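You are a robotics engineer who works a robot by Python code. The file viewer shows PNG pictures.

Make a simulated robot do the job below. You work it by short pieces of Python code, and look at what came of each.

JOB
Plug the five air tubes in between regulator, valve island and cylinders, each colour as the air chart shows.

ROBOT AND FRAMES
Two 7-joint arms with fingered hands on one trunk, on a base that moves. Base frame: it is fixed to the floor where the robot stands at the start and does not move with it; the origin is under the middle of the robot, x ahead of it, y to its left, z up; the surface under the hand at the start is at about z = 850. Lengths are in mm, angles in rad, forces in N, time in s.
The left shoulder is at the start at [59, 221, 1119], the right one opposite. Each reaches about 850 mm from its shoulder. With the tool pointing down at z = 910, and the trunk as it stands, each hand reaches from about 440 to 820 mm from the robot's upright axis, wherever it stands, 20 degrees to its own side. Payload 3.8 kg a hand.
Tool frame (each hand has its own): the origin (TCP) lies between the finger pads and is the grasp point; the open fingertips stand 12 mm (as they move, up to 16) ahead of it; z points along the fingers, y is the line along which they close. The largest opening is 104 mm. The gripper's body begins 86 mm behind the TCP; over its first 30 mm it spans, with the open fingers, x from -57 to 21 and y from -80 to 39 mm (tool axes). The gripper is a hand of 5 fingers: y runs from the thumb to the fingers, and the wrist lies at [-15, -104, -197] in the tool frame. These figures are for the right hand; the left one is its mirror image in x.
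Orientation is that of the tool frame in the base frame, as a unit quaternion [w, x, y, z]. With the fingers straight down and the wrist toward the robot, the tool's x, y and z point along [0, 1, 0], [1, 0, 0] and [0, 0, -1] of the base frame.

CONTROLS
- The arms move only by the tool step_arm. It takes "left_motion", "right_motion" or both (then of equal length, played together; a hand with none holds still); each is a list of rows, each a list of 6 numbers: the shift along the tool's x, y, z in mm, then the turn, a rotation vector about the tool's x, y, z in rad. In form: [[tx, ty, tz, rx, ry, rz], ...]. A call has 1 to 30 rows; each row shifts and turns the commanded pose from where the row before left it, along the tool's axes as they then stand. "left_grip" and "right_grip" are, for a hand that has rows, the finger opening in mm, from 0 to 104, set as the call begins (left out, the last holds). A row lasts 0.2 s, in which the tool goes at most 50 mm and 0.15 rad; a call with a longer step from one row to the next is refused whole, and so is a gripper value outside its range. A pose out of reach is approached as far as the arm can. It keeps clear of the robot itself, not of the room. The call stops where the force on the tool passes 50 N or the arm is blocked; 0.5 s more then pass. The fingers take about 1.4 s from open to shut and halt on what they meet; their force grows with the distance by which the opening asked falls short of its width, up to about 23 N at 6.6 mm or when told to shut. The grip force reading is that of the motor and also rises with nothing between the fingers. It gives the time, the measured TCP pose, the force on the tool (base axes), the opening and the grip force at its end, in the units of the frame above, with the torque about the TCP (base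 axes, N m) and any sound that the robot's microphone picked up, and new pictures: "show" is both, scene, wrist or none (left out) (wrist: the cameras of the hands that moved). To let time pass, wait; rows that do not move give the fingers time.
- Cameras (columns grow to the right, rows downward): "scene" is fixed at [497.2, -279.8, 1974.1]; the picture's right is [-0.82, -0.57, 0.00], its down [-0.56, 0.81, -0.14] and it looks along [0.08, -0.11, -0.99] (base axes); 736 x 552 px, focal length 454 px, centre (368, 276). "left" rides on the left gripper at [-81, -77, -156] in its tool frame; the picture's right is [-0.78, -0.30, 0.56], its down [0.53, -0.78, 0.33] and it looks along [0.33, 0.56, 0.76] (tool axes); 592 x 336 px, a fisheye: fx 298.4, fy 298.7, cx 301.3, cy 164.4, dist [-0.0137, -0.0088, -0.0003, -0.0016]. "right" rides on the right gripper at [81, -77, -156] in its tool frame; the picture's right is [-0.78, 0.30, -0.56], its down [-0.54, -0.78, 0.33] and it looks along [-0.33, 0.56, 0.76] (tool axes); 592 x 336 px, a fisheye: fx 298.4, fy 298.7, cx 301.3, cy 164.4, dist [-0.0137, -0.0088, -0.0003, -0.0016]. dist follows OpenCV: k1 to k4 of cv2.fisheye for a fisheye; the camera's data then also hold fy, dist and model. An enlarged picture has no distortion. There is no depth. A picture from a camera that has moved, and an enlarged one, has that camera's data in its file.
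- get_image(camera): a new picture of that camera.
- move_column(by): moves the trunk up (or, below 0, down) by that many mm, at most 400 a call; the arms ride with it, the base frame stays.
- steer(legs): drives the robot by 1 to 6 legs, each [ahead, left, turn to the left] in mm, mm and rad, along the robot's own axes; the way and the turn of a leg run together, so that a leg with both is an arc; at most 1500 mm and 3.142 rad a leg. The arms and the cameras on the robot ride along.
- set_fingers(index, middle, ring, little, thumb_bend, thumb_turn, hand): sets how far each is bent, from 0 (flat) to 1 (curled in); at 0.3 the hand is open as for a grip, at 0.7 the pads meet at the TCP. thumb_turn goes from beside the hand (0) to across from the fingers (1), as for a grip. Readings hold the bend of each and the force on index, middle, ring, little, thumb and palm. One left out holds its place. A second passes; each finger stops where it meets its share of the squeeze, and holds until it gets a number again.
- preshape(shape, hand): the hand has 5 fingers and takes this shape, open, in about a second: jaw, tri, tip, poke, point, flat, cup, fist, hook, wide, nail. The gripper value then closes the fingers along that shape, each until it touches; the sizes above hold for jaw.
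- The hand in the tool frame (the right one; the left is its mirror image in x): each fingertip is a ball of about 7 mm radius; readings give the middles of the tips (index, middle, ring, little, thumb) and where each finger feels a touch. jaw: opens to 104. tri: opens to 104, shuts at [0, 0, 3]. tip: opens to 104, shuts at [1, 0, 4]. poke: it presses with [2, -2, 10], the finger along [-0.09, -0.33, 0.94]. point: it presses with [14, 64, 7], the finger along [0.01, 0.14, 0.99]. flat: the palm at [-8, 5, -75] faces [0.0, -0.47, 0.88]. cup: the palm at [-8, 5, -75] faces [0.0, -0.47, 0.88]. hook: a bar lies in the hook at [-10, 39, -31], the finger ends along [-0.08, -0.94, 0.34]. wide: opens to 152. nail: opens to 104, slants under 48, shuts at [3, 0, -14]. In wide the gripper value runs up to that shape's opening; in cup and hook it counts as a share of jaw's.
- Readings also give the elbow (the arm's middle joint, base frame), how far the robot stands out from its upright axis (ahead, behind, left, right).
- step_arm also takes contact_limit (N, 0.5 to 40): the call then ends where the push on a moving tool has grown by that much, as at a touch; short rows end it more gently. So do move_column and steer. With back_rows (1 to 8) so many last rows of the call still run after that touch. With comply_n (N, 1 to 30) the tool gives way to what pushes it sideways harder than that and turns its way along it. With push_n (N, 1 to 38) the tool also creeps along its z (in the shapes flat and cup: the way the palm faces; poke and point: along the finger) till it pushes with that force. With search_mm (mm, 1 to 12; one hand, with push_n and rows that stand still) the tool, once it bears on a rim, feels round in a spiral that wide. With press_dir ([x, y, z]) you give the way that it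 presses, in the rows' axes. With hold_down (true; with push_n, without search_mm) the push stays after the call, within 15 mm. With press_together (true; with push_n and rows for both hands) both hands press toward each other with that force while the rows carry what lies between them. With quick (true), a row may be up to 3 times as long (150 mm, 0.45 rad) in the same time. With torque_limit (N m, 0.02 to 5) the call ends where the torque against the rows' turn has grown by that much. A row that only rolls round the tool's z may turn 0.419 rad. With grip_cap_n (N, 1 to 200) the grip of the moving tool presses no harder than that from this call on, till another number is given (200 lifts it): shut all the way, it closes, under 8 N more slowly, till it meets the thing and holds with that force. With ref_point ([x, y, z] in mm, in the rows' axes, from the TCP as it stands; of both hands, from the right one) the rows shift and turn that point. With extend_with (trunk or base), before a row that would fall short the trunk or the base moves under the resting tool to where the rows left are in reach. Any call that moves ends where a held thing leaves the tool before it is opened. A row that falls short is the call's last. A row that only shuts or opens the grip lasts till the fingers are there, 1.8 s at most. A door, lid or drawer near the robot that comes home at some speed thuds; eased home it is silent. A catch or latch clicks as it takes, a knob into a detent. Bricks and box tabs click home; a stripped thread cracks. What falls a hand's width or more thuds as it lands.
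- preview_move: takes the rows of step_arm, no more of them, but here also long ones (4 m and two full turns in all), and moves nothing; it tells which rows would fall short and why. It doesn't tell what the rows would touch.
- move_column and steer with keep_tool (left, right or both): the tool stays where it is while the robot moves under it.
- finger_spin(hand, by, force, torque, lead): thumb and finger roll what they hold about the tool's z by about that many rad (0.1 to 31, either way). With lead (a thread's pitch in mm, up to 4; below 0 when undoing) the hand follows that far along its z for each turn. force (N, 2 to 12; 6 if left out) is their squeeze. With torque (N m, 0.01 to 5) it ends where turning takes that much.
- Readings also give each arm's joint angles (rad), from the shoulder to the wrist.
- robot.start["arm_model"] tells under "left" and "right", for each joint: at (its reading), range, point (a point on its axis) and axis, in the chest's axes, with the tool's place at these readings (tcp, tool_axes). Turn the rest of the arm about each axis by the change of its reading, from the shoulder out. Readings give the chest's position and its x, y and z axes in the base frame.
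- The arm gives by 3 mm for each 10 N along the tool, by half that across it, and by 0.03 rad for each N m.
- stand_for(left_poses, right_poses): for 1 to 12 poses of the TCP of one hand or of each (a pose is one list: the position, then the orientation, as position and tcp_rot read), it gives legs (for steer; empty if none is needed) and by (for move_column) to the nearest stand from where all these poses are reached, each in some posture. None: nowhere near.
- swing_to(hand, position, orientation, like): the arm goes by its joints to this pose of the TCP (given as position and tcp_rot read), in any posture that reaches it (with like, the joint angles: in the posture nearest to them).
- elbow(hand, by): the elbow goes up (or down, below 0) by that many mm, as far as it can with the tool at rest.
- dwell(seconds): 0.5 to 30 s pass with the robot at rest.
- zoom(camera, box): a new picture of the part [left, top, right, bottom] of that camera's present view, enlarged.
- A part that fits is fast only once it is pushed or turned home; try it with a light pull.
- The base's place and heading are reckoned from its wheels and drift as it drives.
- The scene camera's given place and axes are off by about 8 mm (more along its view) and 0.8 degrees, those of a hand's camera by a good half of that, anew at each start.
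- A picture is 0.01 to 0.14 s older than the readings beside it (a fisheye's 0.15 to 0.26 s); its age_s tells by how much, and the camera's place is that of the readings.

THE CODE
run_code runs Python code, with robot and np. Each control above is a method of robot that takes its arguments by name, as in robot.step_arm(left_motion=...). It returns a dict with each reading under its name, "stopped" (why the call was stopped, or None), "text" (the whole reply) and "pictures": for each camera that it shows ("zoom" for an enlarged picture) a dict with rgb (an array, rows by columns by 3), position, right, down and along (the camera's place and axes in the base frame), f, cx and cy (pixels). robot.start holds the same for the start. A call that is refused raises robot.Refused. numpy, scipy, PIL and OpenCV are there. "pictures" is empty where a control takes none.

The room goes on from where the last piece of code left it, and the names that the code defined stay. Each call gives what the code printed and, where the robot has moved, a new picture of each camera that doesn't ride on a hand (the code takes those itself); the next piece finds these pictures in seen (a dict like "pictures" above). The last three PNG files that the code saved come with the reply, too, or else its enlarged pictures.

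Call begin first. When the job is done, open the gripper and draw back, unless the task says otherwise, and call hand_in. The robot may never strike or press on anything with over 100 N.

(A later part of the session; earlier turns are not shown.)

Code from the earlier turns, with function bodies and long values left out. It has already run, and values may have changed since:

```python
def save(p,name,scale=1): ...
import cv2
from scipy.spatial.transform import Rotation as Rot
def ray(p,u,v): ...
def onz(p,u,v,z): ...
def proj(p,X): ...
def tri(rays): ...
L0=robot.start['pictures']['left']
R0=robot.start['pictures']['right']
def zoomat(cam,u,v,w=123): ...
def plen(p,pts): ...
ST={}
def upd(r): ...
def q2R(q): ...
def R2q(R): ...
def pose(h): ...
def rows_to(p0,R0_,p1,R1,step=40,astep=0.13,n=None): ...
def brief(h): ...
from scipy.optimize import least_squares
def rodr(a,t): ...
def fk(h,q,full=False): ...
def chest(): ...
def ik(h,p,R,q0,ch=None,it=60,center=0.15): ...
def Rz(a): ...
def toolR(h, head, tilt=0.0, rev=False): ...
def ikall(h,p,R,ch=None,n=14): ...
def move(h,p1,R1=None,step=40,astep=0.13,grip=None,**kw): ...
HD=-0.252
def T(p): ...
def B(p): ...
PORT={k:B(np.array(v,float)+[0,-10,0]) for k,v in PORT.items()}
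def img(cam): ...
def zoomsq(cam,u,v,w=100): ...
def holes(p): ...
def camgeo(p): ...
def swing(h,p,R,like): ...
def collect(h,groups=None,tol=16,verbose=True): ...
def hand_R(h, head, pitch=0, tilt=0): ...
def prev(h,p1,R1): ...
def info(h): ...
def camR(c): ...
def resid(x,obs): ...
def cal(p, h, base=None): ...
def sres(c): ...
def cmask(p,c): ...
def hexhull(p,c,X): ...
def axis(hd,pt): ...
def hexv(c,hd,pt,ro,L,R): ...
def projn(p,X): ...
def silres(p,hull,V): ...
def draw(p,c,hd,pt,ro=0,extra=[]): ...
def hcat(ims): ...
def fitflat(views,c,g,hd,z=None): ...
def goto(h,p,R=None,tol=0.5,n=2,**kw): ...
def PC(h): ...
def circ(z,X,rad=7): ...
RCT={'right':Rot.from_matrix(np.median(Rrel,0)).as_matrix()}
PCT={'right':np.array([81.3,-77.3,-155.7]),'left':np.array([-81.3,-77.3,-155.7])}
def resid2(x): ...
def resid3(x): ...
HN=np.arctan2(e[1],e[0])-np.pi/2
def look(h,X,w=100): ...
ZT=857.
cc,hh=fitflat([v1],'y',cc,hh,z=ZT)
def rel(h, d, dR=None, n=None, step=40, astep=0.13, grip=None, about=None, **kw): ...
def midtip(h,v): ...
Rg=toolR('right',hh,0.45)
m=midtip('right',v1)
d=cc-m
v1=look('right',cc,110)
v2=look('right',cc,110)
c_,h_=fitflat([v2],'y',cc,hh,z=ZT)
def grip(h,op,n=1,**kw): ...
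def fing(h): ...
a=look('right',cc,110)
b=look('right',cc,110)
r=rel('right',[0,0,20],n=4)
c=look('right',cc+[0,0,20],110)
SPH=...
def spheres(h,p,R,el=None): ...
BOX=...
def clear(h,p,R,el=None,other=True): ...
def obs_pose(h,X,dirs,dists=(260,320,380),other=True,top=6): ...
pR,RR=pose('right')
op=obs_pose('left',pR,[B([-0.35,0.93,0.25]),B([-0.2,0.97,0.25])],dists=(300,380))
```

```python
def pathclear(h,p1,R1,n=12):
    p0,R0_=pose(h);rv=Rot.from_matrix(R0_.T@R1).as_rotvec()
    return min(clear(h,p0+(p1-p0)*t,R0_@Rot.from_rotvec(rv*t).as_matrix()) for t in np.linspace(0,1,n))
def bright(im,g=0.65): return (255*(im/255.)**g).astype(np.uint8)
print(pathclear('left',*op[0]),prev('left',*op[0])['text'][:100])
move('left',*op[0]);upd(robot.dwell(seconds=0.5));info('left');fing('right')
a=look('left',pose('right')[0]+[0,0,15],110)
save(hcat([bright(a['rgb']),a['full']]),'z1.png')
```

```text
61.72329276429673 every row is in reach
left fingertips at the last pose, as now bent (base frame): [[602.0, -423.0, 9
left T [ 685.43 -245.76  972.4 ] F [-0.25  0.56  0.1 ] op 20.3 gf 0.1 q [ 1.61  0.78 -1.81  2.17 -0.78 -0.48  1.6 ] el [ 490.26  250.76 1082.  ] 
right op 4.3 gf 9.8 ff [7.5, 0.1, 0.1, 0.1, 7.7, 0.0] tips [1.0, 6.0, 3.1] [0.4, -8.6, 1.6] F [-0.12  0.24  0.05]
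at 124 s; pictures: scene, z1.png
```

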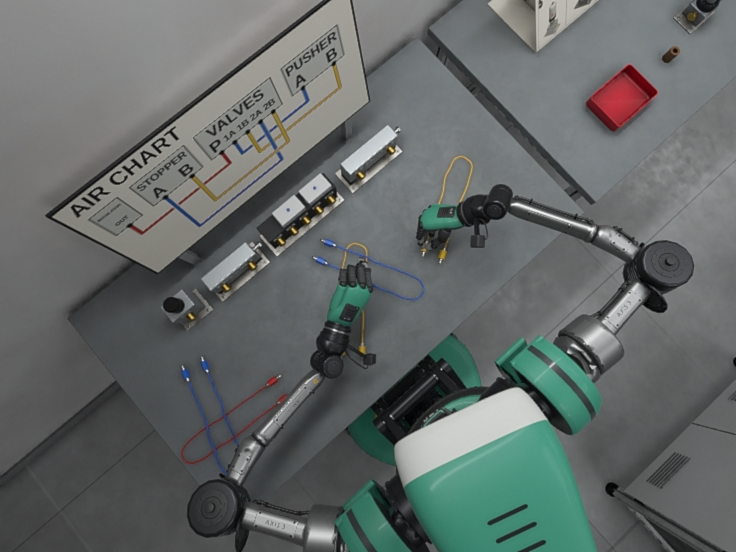

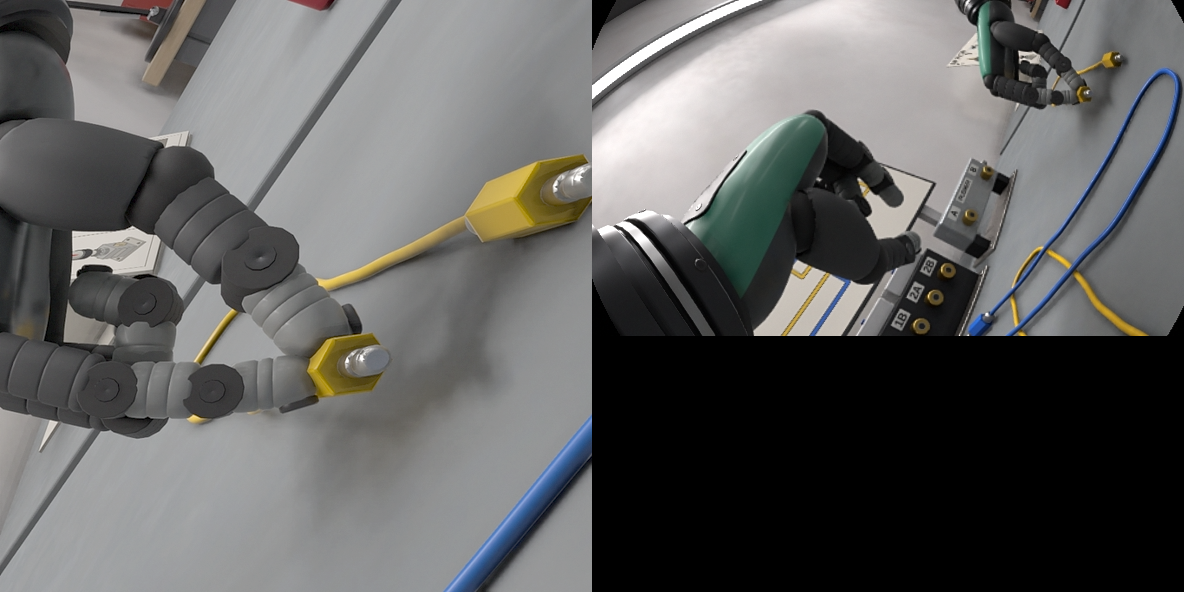

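```python
a=look('left',pose('right')[0]+[0,0,-3],60);b=look('right',pose('right')[0],80)
def upright(p,X=None,g=0.65,im=None):
    im=bright(p['rgb'] if im is None else im,g)
    if X is None: X=p['position']+ray(p,296,296)[1]*250
    u=projn(p,X+[0,0,10])[0]-projn(p,X)[0];ang=np.degrees(np.arctan2(u[0],-u[1]))
    return cv2.warpAffine(im,cv2.getRotationMatrix2D((296,296),ang,1),(592,592),flags=cv2.INTER_CUBIC)
save(hcat([bright(a['rgb']),bright(b['rgb']),upright(a)]),'z1.png')
print(pose('right')[0],b['p'])
```

```text
[ 501.1 -560.6  882.4] [ 501.16 -560.06  882.78]
at 124 s; pictures: z1.png
```

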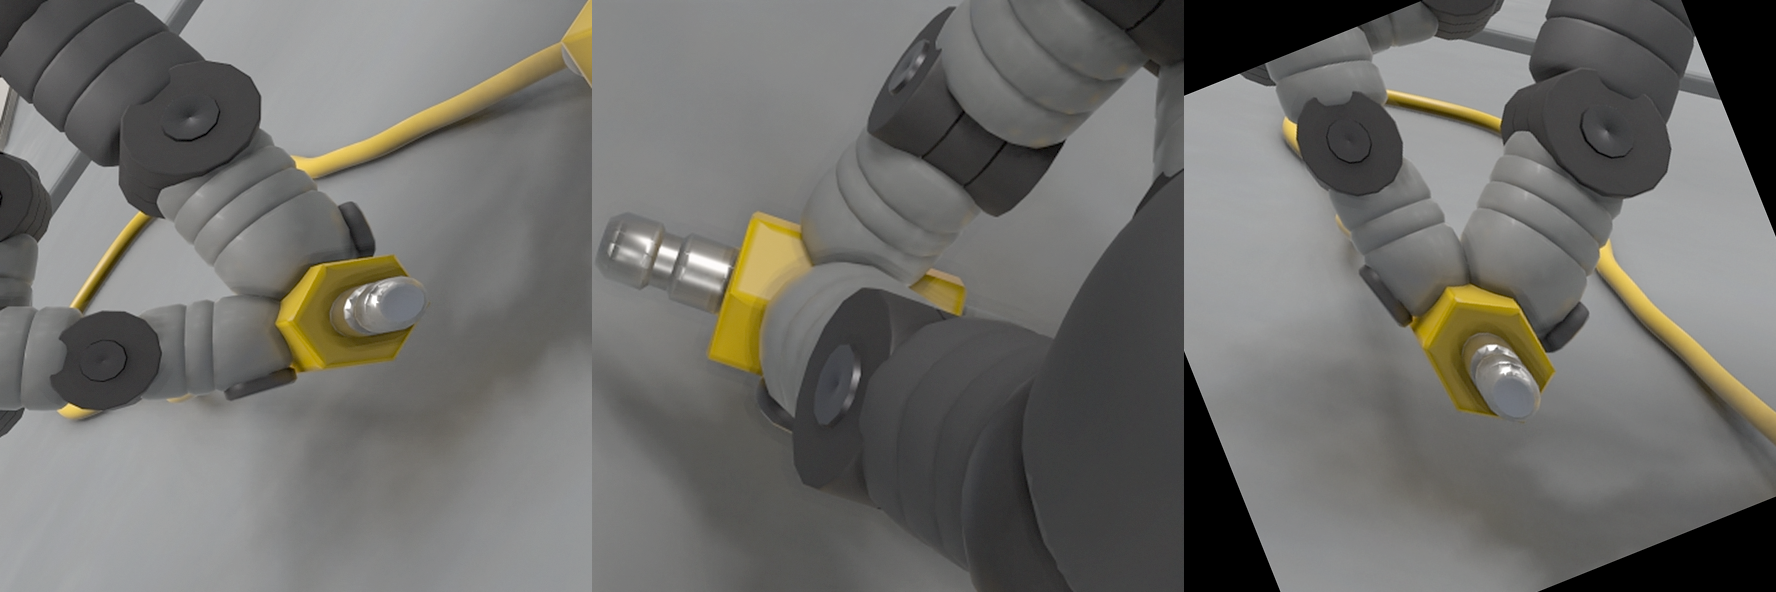

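```python
tp,e1=tri([ray(a,401,299),ray(b,10,246)]);fc,e2=tri([ray(a,357,312),ray(b,135,285)])
ax=(tp-fc)/np.linalg.norm(tp-fc);cen=fc-11*ax
print(T(tp),T(fc),e1,e2,np.linalg.norm(tp-fc),T(ax),'centre in tool',b['R'].T@(cen-b['p']),T(cen))
r=rel('right',[0,0,-24],n=12,contact_limit=1.5);fing('right');print(pose('right')[0])
grip('right',30);rel('right',[0,0,25],n=3);upd(robot.dwell(seconds=0.5))
a=look('left',pose('right')[0]+[0,0,-10],90);b=look('right',pose('right')[0]+[0,0,-25],110)
save(hcat([upright(a),bright(b['rgb'])]),'z1.png')
```

```text
[ 608.16 -396.11  873.88] [ 615.31 -406.67  873.52] [np.float64(0.7781569792710553), np.float64(0.7781569792710608)] [np.float64(0.6041747149778128), np.float64(0.6041747149777152)] 12.753967199156914 [-0.56  0.83  0.03] centre in tool [-1.3  -2.19 10.  ] [ 621.48 -415.77  873.2 ]
STOPPED stopped in row 10 (right hand): the force on the tool changed by as much as was asked; the commanded pose now lies on the row's line, as far along as the tool got
right op 3.2 gf 12.7 ff [11.0, 0.0, 0.0, 0.0, 10.7, 0.1] tips [1.0, 6.0, 3.1] [1.4, -7.5, 1.5] F [-0.12  0.24  0.05]
[ 501.9 -558.1  867.6]
at 130 s; pictures: scene, z1.png
```

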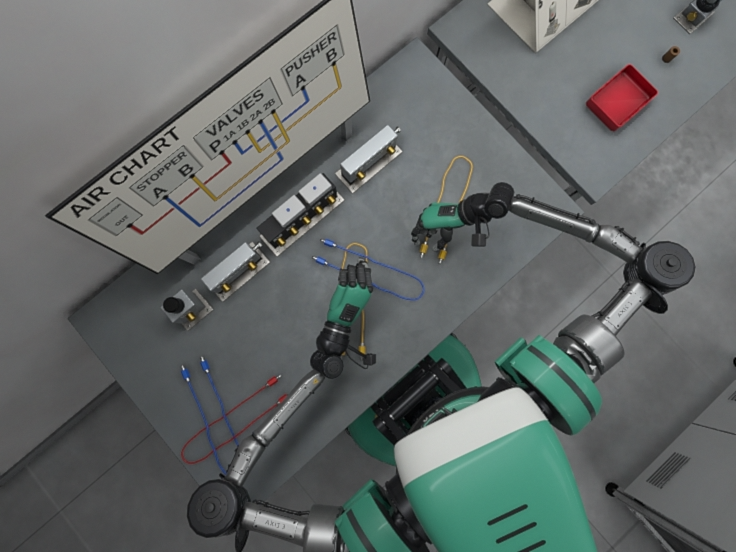

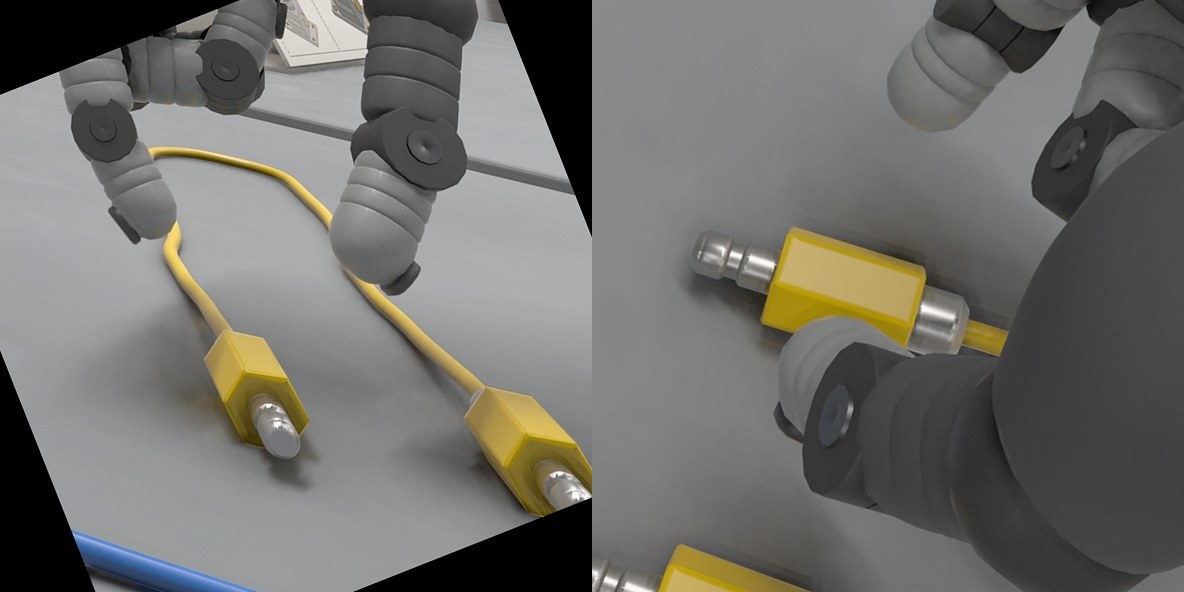

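```python
rel('right',[0,0,25],n=3)
upd(robot.preshape(shape='nail',hand='right'));ims=[]
for op_ in(40,26,12):
    grip('right',op_);upd(robot.dwell(seconds=0.5));fing('right');print(ST['right_bend'],ST['right_fingertips'])
    a=look('left',pose('right')[0]+[0,0,15],100);ims.append(upright(a))
save(hcat(ims),'z1.png')
```

```text
right op 41.0 gf 0.1 ff [0.0, 0.0, 0.0, 0.2, 0.0, 0.0] tips [2.4, 26.3, -14.7] [1.1, -28.4, -15.3] F [0.15 0.18 0.12]
[0.64, 0.93, 0.95, 0.96, 0.43, 1.0] [[2.4, 26.3, -14.7], [-9.7, -3.6, -46.6], [-24.9, -7.1, -54.4], [-37.0, -8.3, -61.9], [1.1, -28.4, -15.3]]
right op 26.1 gf 0.0 ff [0.0, 0.0, 0.0, 0.0, 0.1, 0.0] tips [1.9, 20.0, -14.3] [2.9, -21.1, -15.0] F [ 0.04 -0.17 -0.11]
[0.71, 0.93, 0.95, 0.96, 0.5, 1.0] [[1.9, 20.0, -14.3], [-9.7, -3.6, -46.6], [-24.8, -6.4, -56.0], [-37.0, -8.3, -61.9], [2.9, -21.1, -15.0]]
right op 11.9 gf 0.2 ff [0.1, 0.0, 0.0, 0.1, 0.0, 0.1] tips [4.2, 12.7, -14.2] [3.2, -13.3, -14.4] F [-0.2  -0.25 -0.34]
[0.73, 0.93, 0.95, 0.96, 0.5, 1.0] [[4.2, 12.7, -14.2], [-8.0, -3.6, -48.8], [-25.3, -7.2, -55.2], [-37.0, -8.3, -61.9], [3.2, -13.3, -14.4]]
at 137 s; pictures: scene, z1.png
```

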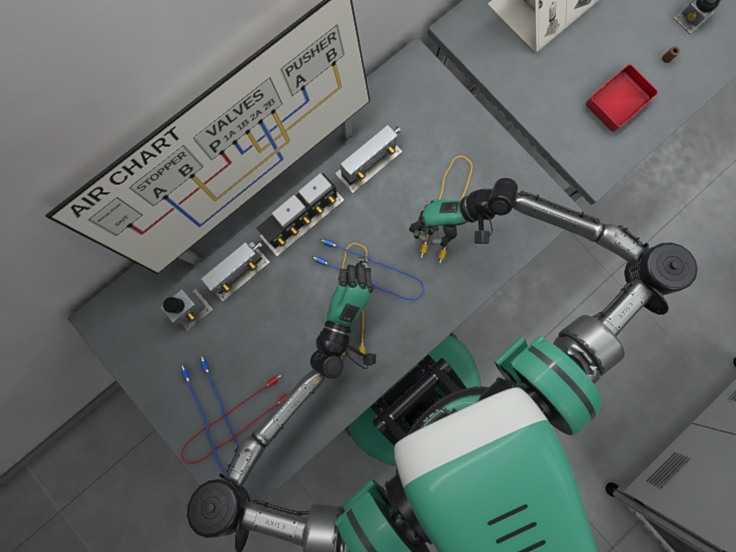

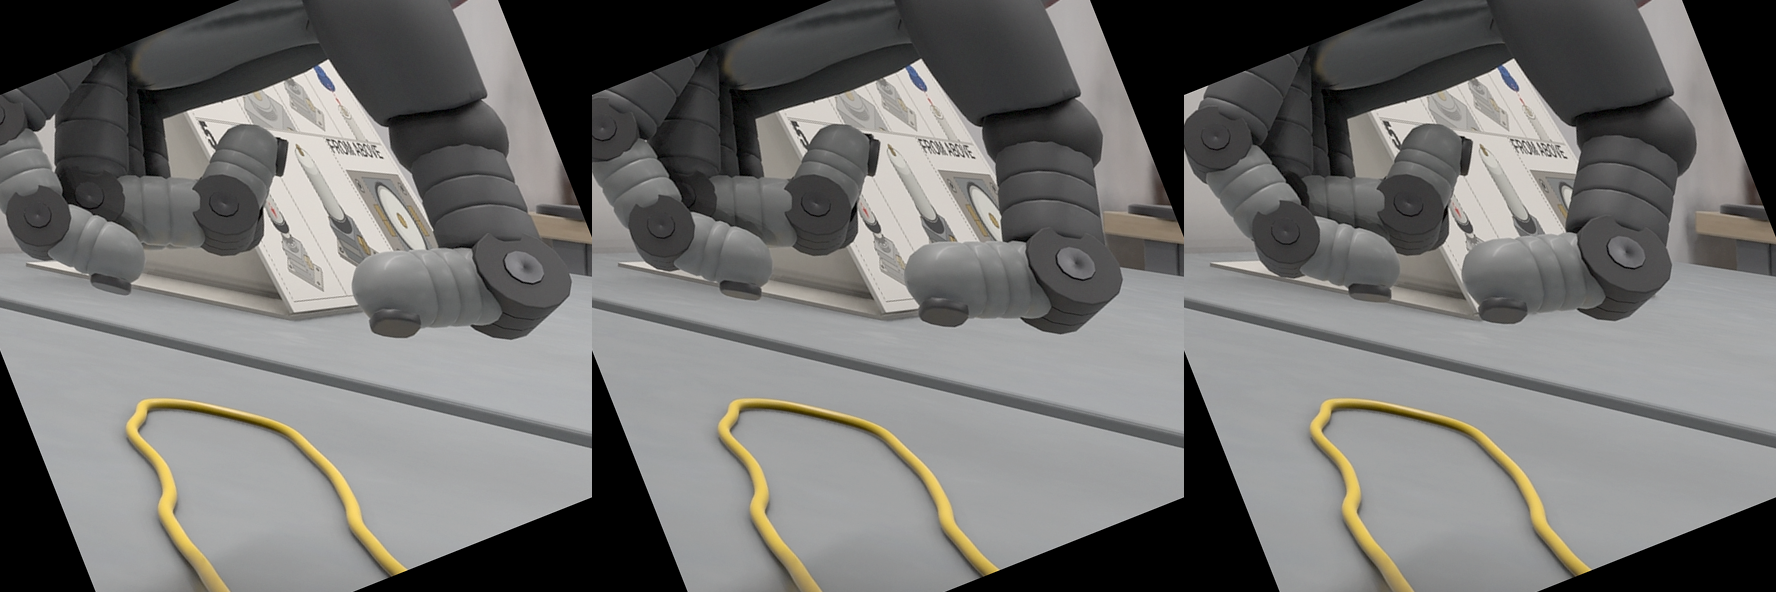

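```python
PCN={'right':np.array([3.,0,-14.5]),'left':np.array([-3.,0,-14.5])}
def findflat(h,g,c,hd,w=110,show=None):
    v=look(h,g,w);hl=hexhull(v,c,g);o,d=ray(v,*hl.mean(0));g2=o+d*(ZT-o[2])/d[2]
    f=lambda y:silres(v,hl,hexv(np.r_[y[:2],ZT],y[2],0,y[3],22,8.05))
    best=min((least_squares(lambda y:np.r_[f(y),0.05*y[3]],np.r_[g2[:2],hd,r0]) for r0 in(-0.2,0.2)),key=lambda s:s.cost);y=best.x;res=np.abs(best.fun).mean()
    cen=np.r_[y[:2],ZT];print(h,'plug',T(cen),'hd %.3f roll %.2f res %.2f'%(y[2]-HD,y[3],res))
    v['ov']=draw(v,cen,y[2],0,y[3]);return cen,y[2],res,v
c4,h4,res,vs=findflat('scene',B([577,-438,857]),'y',HD+2.1,60)
Rg=toolR('right',h4,0.45)
grip('right',26)
move('right',c4+[0,0,30]-Rg@PCN['right'],Rg);upd(robot.dwell(seconds=0.5));info('right')
c_,h_,res,v=findflat('right',c4,'y',h4);print(T(midtip('right',v)-c_))
a=look('left',c4+[0,0,15],110)
save(hcat([vs['ov'],bright(v['ov']),upright(a)]),'z1.png')
```

```text
scene plug [ 578.11 -438.91  857.  ] hd 2.087 roll -0.01 res 0.16
right T [ 576.71 -434.73  874.  ] F [1.84 0.06 0.1 ] op 24.9 gf 0.1 q [ 1.64  1.83 -1.73  2.2   2.07 -0.79 -0.3 ] el [ 228.57 -665.94 1120.1 ] 
right plug [ 581.5  -439.74  857.  ] hd 2.063 roll 0.16 res 0.80
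[-3.44  0.62 30.07]
at 139 s; pictures: scene, z1.png
```

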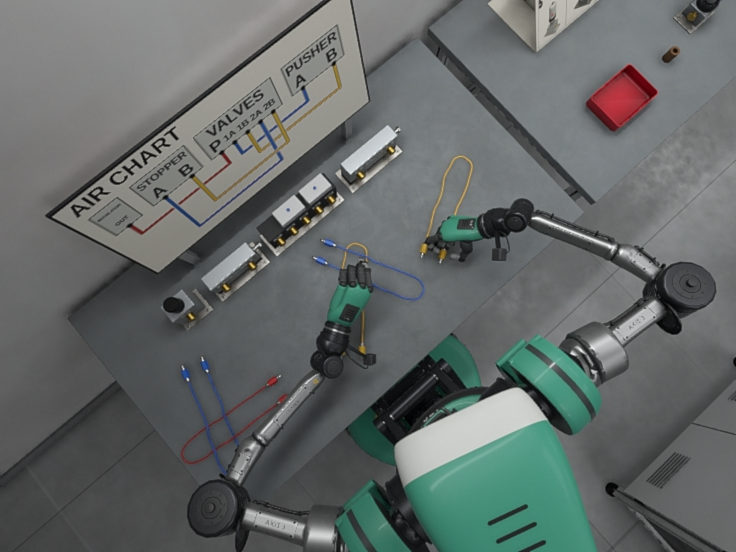

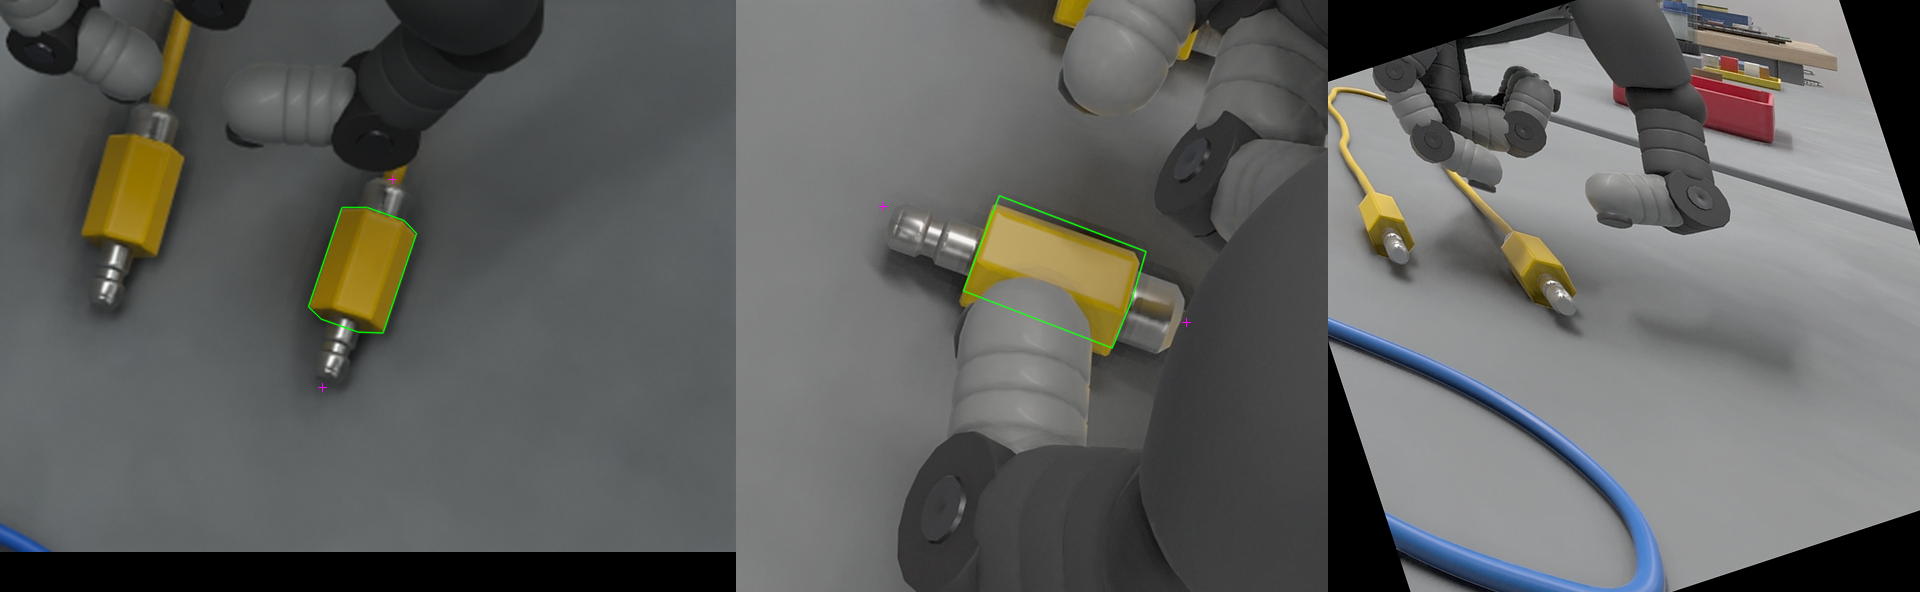

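```python
rel('right',B([2.0,-0.5,-15]),n=3);upd(robot.dwell(seconds=0.5))
c_,h_,res,v=findflat('right',c4,'y',h4);print(T(midtip('right',v)-c_))
r=rel('right',[0,0,-18],n=12,contact_limit=2.5);upd(robot.dwell(seconds=0.5));fing('right');print(ST.get('right_touch'))
c_,h_,res,v=findflat('right',c4,'y',h4);print(T(midtip('right',v)-c_))
a=look('left',c4+[0,0,10],90)
save(hcat([bright(v['ov']),upright(a)]),'z1.png')
```

```text
right plug [ 579.68 -440.21  857.  ] hd 2.089 roll 0.17 res 0.13
[-0.51  0.45 14.9 ]
STOPPED stopped in row 12 (right hand): the force on the tool changed by as much as was asked; the commanded pose now lies on the row's line, as far along as the tool got
right op 26.4 gf 0.1 ff [0.0, 1.0, 0.0, 0.0, 0.5, 0.0] tips [2.2, 20.1, -14.1] [2.4, -21.5, -15.3] F [ 0.14 -0.01  1.96]
[None, [-9.6, 2.0, -24.5], None, None, [-1.6, -24.2, -6.4]]
right plug [ 580.03 -440.41  857.  ] hd 1.979 roll 0.12 res 0.35
[-1.14 -1.13  2.04]
at 144 s; pictures: scene, z1.png
```

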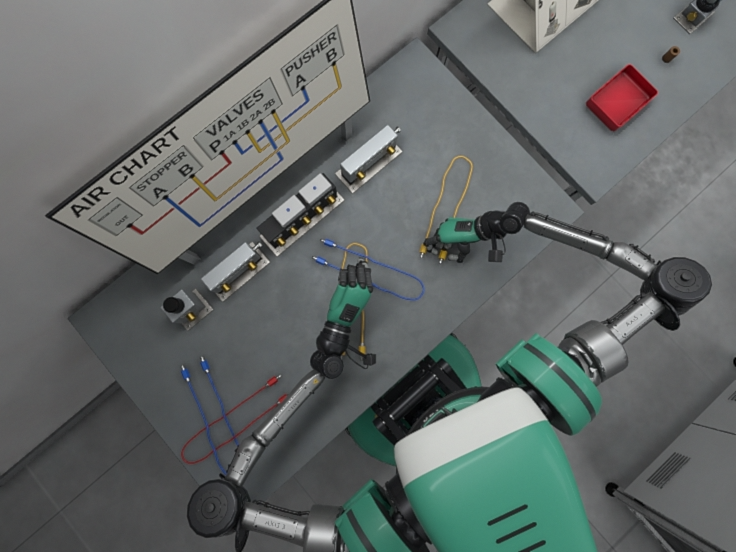

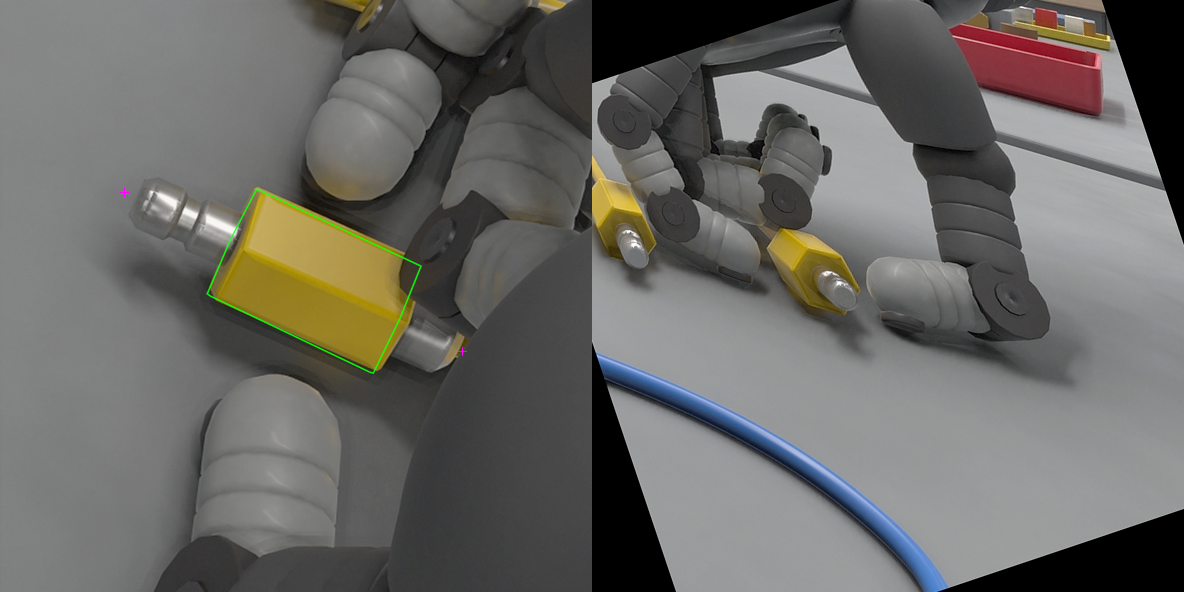

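```python
def tdir(h,d): return [float(x) for x in pose(h)[1].T@np.array(d,float)]
r=grip('right',0,n=1,grip_cap_n=5,push_n=3,press_dir=tdir('right',[0,0,-1]));fing('right');print(ST.get('right_touch'),ST['right_bend'],r['stopped'],T(pose('right')[0]))
a=look('left',c4+[0,0,10],70);b=look('right',c4,100)
r=rel('right',[0,0,24],n=3);upd(robot.dwell(seconds=0.5));fing('right');print(ST.get('right_touch'))
a2=look('left',c4+[0,0,30],70);b2=look('right',c4+[0,0,24],100)
save(np.vstack([hcat([bright(b['rgb']),upright(a)]),hcat([bright(b2['rgb']),upright(a2)])]),'z1.png')
```

```text
right op 10.4 gf 5.0 ff [5.8, 0.0, 0.1, 0.0, 5.4, 0.0] tips [2.9, 11.1, -13.6] [2.9, -13.3, -15.0] F [ 0.14 -0.01  1.96]
[[2.8, 9.2, -12.9], None, None, None, [0.7, -10.9, -12.2]] [0.74, 0.98, 0.99, 1.0, 0.5, 1.0] None [ 577.09 -436.6   843.9 ]
right op 9.2 gf 3.0 ff [4.1, 0.1, 0.0, 0.0, 4.1, 0.0] tips [2.3, 11.1, -12.3] [1.9, -13.9, -15.2] F [ 0.06 -0.22 -0.12]
[[3.6, 6.4, -13.9], None, None, None, [1.7, -8.3, -13.8]]
at 148 s; pictures: scene, z1.png
```

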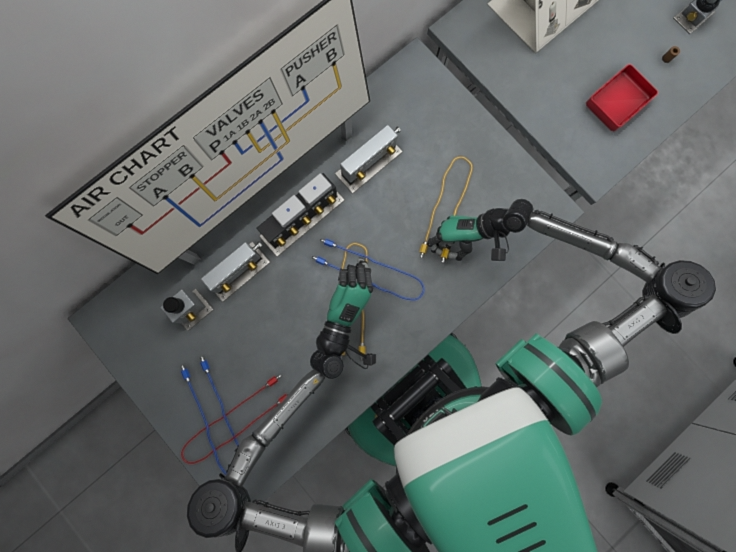

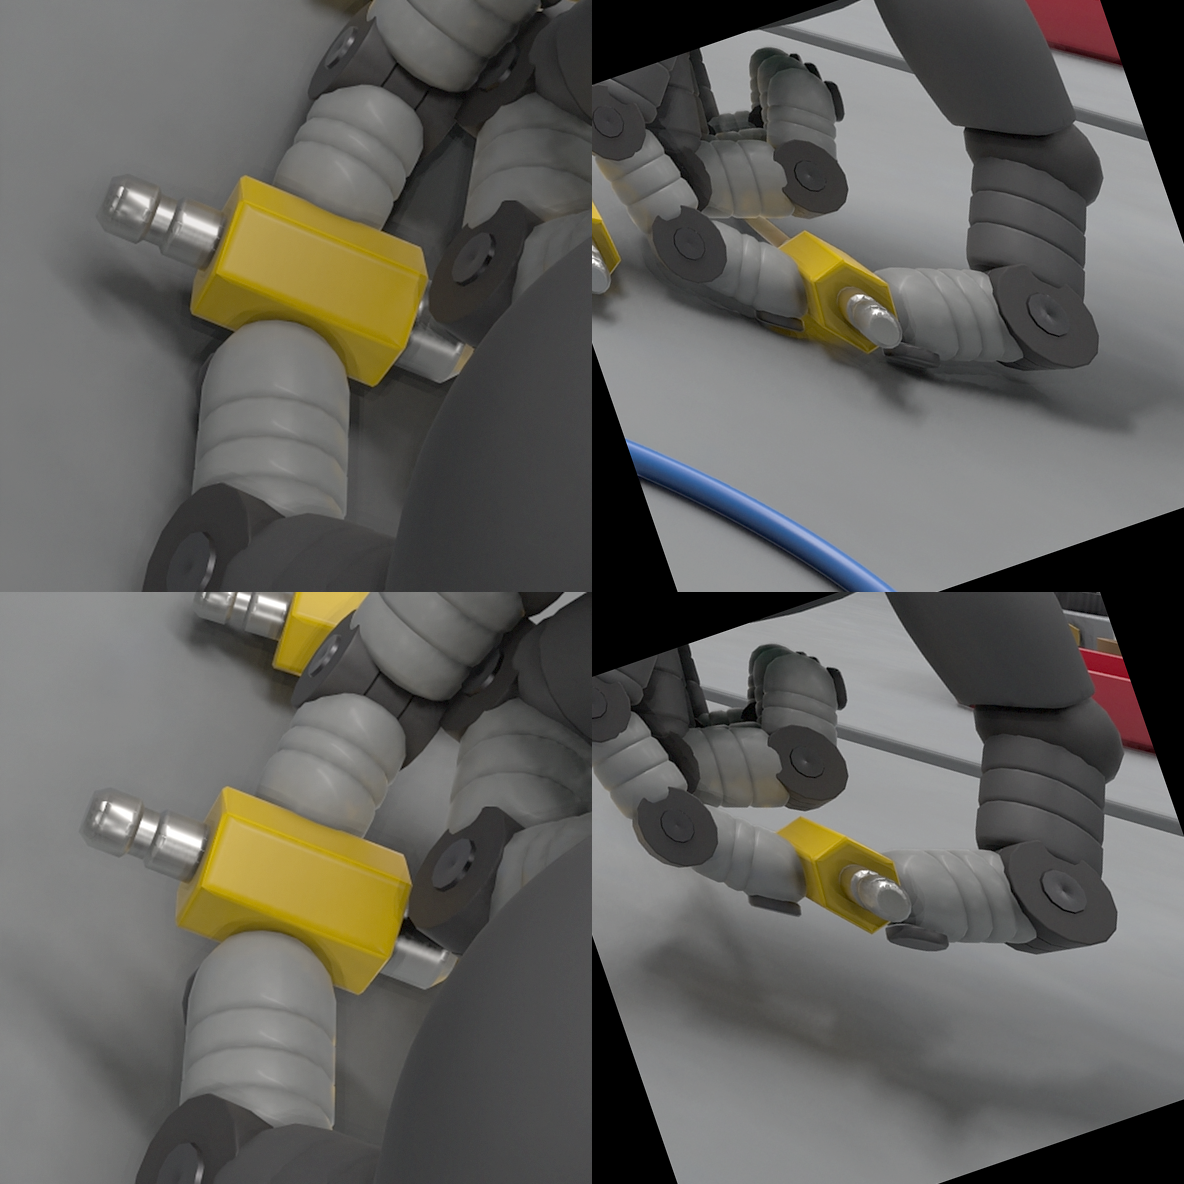

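```python
def hull_all(p,c,X,rad=17):
    # colour pixels near the expected hex, without the thin tube
    m=cmask(p,c);sc=p['f']/((X-p['position'])@p['along']);k=max(3,int(4.8*sc))|1
    mo=cv2.morphologyEx(m.astype(np.uint8),cv2.MORPH_OPEN,cv2.getStructuringElement(cv2.MORPH_ELLIPSE,(k,k)))
    return hexhull(p,c,X)
def fit3(views,c,g,hd,pt=0.,clicks=[],verbose=True):
    hl=[hexhull(p,c,g) for p in views]
    def f(y):
        V=hexv(y[:3],y[3],y[4],y[5],22,8.05);r=[silres(p,h_,V) for p,h_ in zip(views,hl)]
        for p,u,v,s_ in clicks:
            o,d=ray(p,u,v);e=y[:3]+axis(y[3],y[4])*s_-o;r.append(4*(e-d*(e@d)))
        return np.concatenate(r)
    s=min((least_squares(f,np.r_[g,hd,pt,r0],loss='soft_l1',f_scale=0.3) for r0 in(0,0.35,0.7)),key=lambda s:s.cost);y=s.x
    if verbose:print('plug',T(y[:3]),'hd %.3f pitch %.3f roll %.2f res %.2f'%(y[3]-HD,y[4],y[5],np.abs(s.fun).mean()))
    return y
for cap in(10,200):
    r=grip('right',0,n=6,grip_cap_n=cap);upd(robot.dwell(seconds=2));fing('right');print(ST.get('right_touch'))
    g=pose('right')[0]+pose('right')[1]@PCN['right']
    a2=look('left',g,60);b2=look('right',g,100)
    y=fit3([b2,a2],'y',g,h4);print('in tool',b2['R'].T@(y[:3]-b2['p']))
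save(hcat([bright(draw(b2,y[:3],*y[3:])),upright(a2,im=draw(a2,y[:3],*y[3:]))]),'z1.png')
```

```text
right op 9.2 gf 4.2 ff [4.7, 0.0, 0.0, 0.0, 4.8, 0.1] tips [4.9, 11.2, -12.9] [1.9, -13.9, -15.2] F [-0.24  0.07 -0.16]
[[4.0, 6.3, -14.2], None, None, None, [1.8, -8.1, -14.8]]
plug [ 578.06 -440.04  883.65] hd 1.774 pitch 0.278 roll 0.76 res 1.19
in tool [  3.54   0.85 -17.22]
right op 7.2 gf 10.3 ff [9.9, 0.0, 0.1, 0.1, 9.9, 0.1] tips [3.4, 10.3, -13.4] [2.6, -12.4, -15.5] F [ 0.19 -0.04 -0.1 ]
[[2.4, 6.0, -13.7], None, None, None, [2.6, -7.8, -14.1]]
plug [ 578.26 -440.15  883.13] hd 1.781 pitch 0.278 roll -0.19 res 1.12
in tool [  3.14   0.96 -16.83]
at 155 s; pictures: scene, z1.png
```

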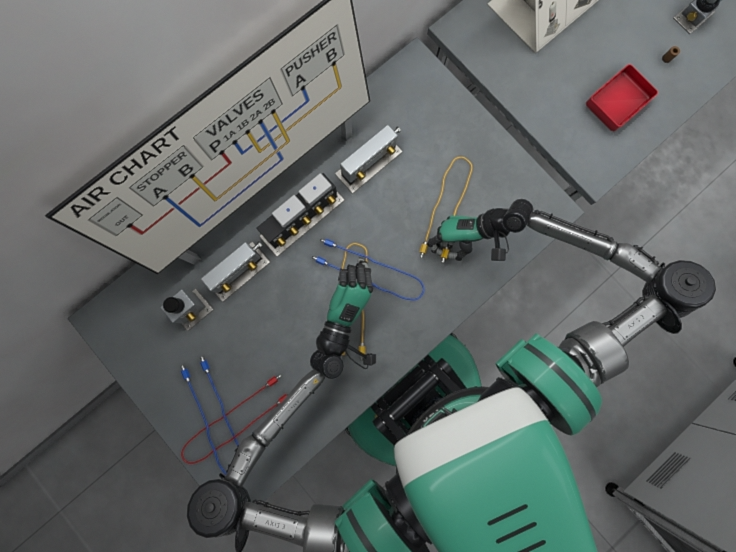

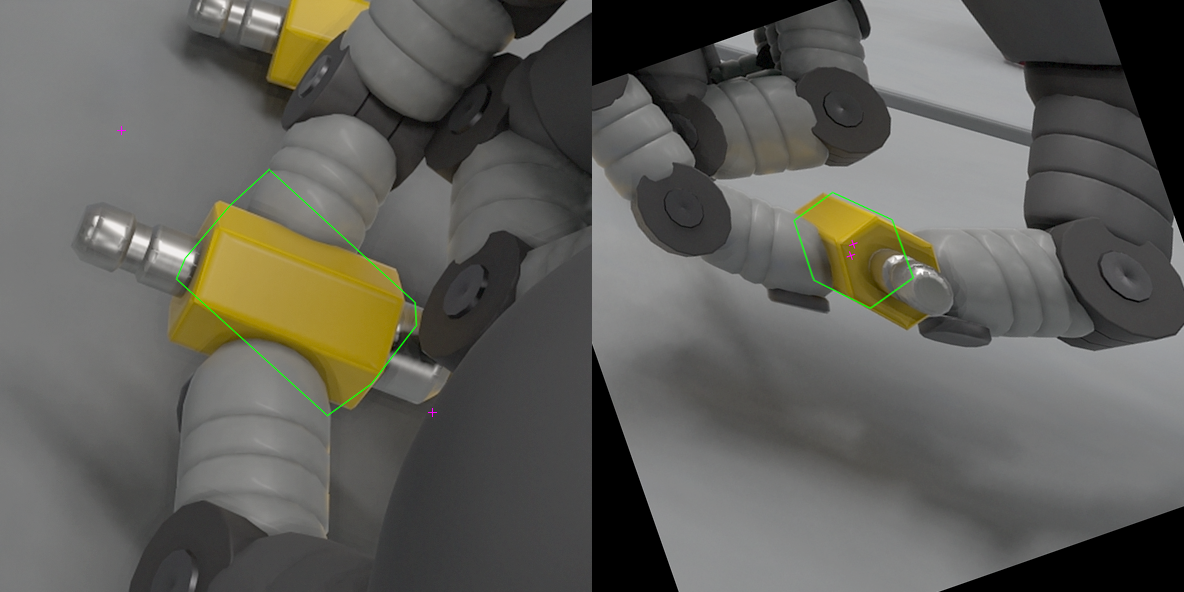

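```python
rel('right',B([-18,-10,0]),n=2)
r=rel('right',[0,0,-30],n=15,contact_limit=1.5);print(T(pose('right')[0]))
grip('right',26,grip_cap_n=200);rel('right',[0,0,12],n=3);rel('right',[0,0,60]);upd(robot.dwell(seconds=0.5))
def insR(h,tilt,roll,head=None):
    head=HN if head is None else head
    s=1 if h=='right' else -1
    return rodr(axis(head,0),s*roll)@toolR(h,head,tilt)
print('thumb up?',(insR('right',0.3,0.5)@[0,-1,0])[2],(insR('left',0.3,0.5)@[0,-1,0])[2])
SEED={'right':[1.78,0.63,-1.59,1.82,0.96,-1.9,2.6],'left':[1.78,0.63,-1.59,1.82,0.96,-1.9,2.6]}
for h,ks in(('right',['P','1A','1B','2A','2B','PA','PB']),('left',['OUT','SA','SB','P','1A'])):
  for tilt,roll in[(0.25,0.0),(0.25,0.5),(0.45,0.0),(0.45,0.5),(0.45,0.75)]:
    o=[]
    for k in ks:
        R=insR(h,tilt,roll);mm=[]
        for back in(12,50):
            q,e,mg,el=ik(h,PORT[k]-axis(HN,0)*back-R@PCN[h],R,SEED[h],it=40);mm.append(mg if e<2 else -e/100)
        o.append('%s %5.2f/%5.2f'%(k,*mm))
    print(h,tilt,roll,' | '.join(o))
```

```text
STOPPED stopped in row 13 (right hand): the force on the tool changed by as much as was asked; the commanded pose now lies on the row's line, as far along as the tool got
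[ 561.08 -446.19  844.7 ]
thumb up? 0.47942553860420295 0.47942553860420295
right 0.25 0.0 P  0.15/ 0.12 | 1A  0.15/ 0.13 | 1B  0.16/ 0.14 | 2A  0.17/ 0.15 | 2B  0.19/ 0.15 | PA  0.23/ 0.19 | PB  0.32/ 0.27
right 0.25 0.5 P  0.35/ 0.23 | 1A  0.37/ 0.25 | 1B  0.39/ 0.29 | 2A  0.41/ 0.35 | 2B  0.43/ 0.40 | PA  0.48/ 0.46 | PB  0.55/ 0.53
right 0.45 0.0 P  0.12/ 0.05 | 1A  0.11/ 0.05 | 1B  0.11/ 0.06 | 2A  0.12/ 0.07 | 2B  0.14/ 0.08 | PA  0.23/ 0.17 | PB  0.37/ 0.33
right 0.45 0.5 P  0.21/ 0.13 | 1A  0.23/ 0.15 | 1B  0.26/ 0.17 | 2A  0.29/ 0.21 | 2B  0.34/ 0.26 | PA  0.48/ 0.41 | PB  0.66/ 0.62
right 0.45 0.75 P  0.22/ 0.16 | 1A  0.24/ 0.17 | 1B  0.26/ 0.19 | 2A  0.30/ 0.22 | 2B  0.35/ 0.28 | PA  0.53/ 0.46 | PB  0.78/ 0.72
left 0.25 0.0 OUT  0.24/ 0.20 | SA  0.19/ 0.16 | SB  0.17/ 0.15 | P  0.15/ 0.11 | 1A -1.00/ 0.10
left 0.25 0.5 OUT  0.49/ 0.47 | SA  0.43/ 0.41 | SB  0.40/ 0.31 | P  0.36/ 0.23 | 1A  0.36/ 0.22
left 0.45 0.0 OUT  0.25/ 0.19 | SA  0.15/ 0.09 | SB  0.12/ 0.06 | P  0.13/ 0.06 | 1A  0.11/ 0.06
left 0.45 0.5 OUT  0.51/ 0.44 | SA  0.35/ 0.27 | SB  0.27/ 0.18 | P  0.22/ 0.14 | 1A  0.20/ 0.12
left 0.45 0.75 OUT  0.57/ 0.50 | SA  0.37/ 0.29 | SB  0.27/ 0.20 | P  0.22/ 0.16 | 1A  0.20/ 0.16
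at 163 s; pictures: scene
```

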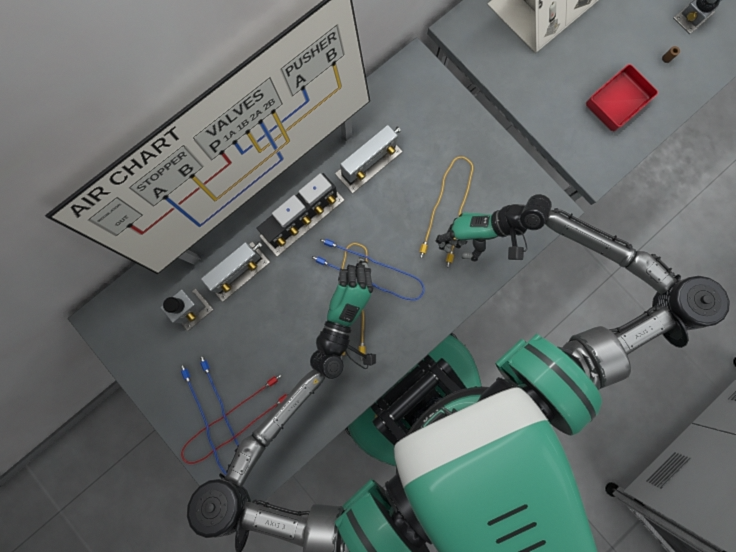

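```python
TILT=0.25
move('left',B([680,-40,1020]),hand_R('left',-0.3,0.5));info('left')
cb4,hb4,res,vs=findflat('scene',B([774,-200,857]),'b',HD+0.5,70)
cb3,hb3,res,vs2=findflat('scene',B([794,-245,857]),'b',HD+0.5,70)
for h,c_,h_ in(('right',cb4,hb4),('left',cb3,hb3),('left',cb4,hb4)):
    R=toolR(h,h_,TILT);q,e,mg,el=ik(h,c_-R@PCN[h],R,SEED[h]);print(h,q,e,mg,T(el))
Ri=insR('right',TILT,0.5);pi_=PORT['1A']-axis(HN,0)*30-Ri@PCN['right']
op=obs_pose('left',PORT['1A']-axis(HN,0)*15,[B([-0.35,0.9,0.25]),B([-0.45,0.86,0.22]),B([-0.25,0.93,0.27])],dists=(280,350),other=(pi_,Ri))
save(hcat([vs['ov'],vs2['ov']]),'z1.png')
```

```text
left T [ 682.72 -112.52 1001.  ] F [-0.11  1.21  0.6 ] op 20.3 gf 0.3 q [ 1.98  1.04 -1.9   2.52  0.14 -0.94  1.36] el [ 433.78  307.68 1148.1 ] 
scene plug [ 766.25 -197.62  857.  ] hd 0.417 roll 0.11 res 0.18
scene plug [ 787.42 -242.58  857.  ] hd 0.473 roll 0.07 res 0.17
right [ 1.64  0.31 -1.69  1.61  0.89 -1.8   2.54] 4.0088762997917034e-13 0.20309707107100694 [ 559.01 -434.37 1082.39]
left [ 1.61 -0.34 -1.61  0.43  1.11 -2.01  2.98] 142.3852378392781 0.0 [ 532.6   -57.04 1079.01]
left [ 1.56 -0.4  -1.56  0.36  1.   -2.    2.84] 77.46326156198282 0.0 [ 523.26  -72.77 1070.47]
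T [ 787.55  -20.44 1065.98] z [ 0.86 -0.51 -0.06] clr 56 mg 0.65 D 350 (480, 90) [ 0.64  0.83 -0.28  1.86 -0.9   0.76  0.75] el [382.29 277.24 947.87]
T [ 789.98  -33.2  1039.49] z [ 0.7  -0.66 -0.28] clr 39 mg 0.84 D 350 (470, 170) [ 0.93  0.95 -0.67  1.68 -0.51  0.84  0.81] el [409.08 294.91 998.54]
T [ 766.77  -46.8  1045.17] z [ 0.71 -0.67 -0.2 ] clr 50 mg 0.75 D 350 (470, 170) [ 0.94  1.   -0.69  1.76 -0.54  0.86  0.63] el [ 403.02  302.9  1007.57]
T [ 812.92   -3.6  1052.05] z [ 0.86 -0.47 -0.2 ] clr 26 mg 0.73 D 350 (480, 90) [ 0.72  0.91 -0.42  1.78 -0.75  0.65  0.88] el [387.86 290.17 969.76]
T [ 734.11  -71.82 1010.49] z [ 0.44 -0.8  -0.41] clr 51 mg 0.89 D 350 (420, 270) [ 1.31  0.99 -1.15  1.62 -0.37  1.09  0.71] el [ 437.78  296.37 1049.98]
T [ 812.04  -19.65 1070.16] z [ 0.8  -0.59 -0.1 ] clr 43 mg 0.86 D 350 (480, 90) [ 0.93  0.91 -0.58  1.66 -0.62  0.85  0.6 ] el [415.3  288.73 994.36]
at 165 s; pictures: scene, z1.png
```

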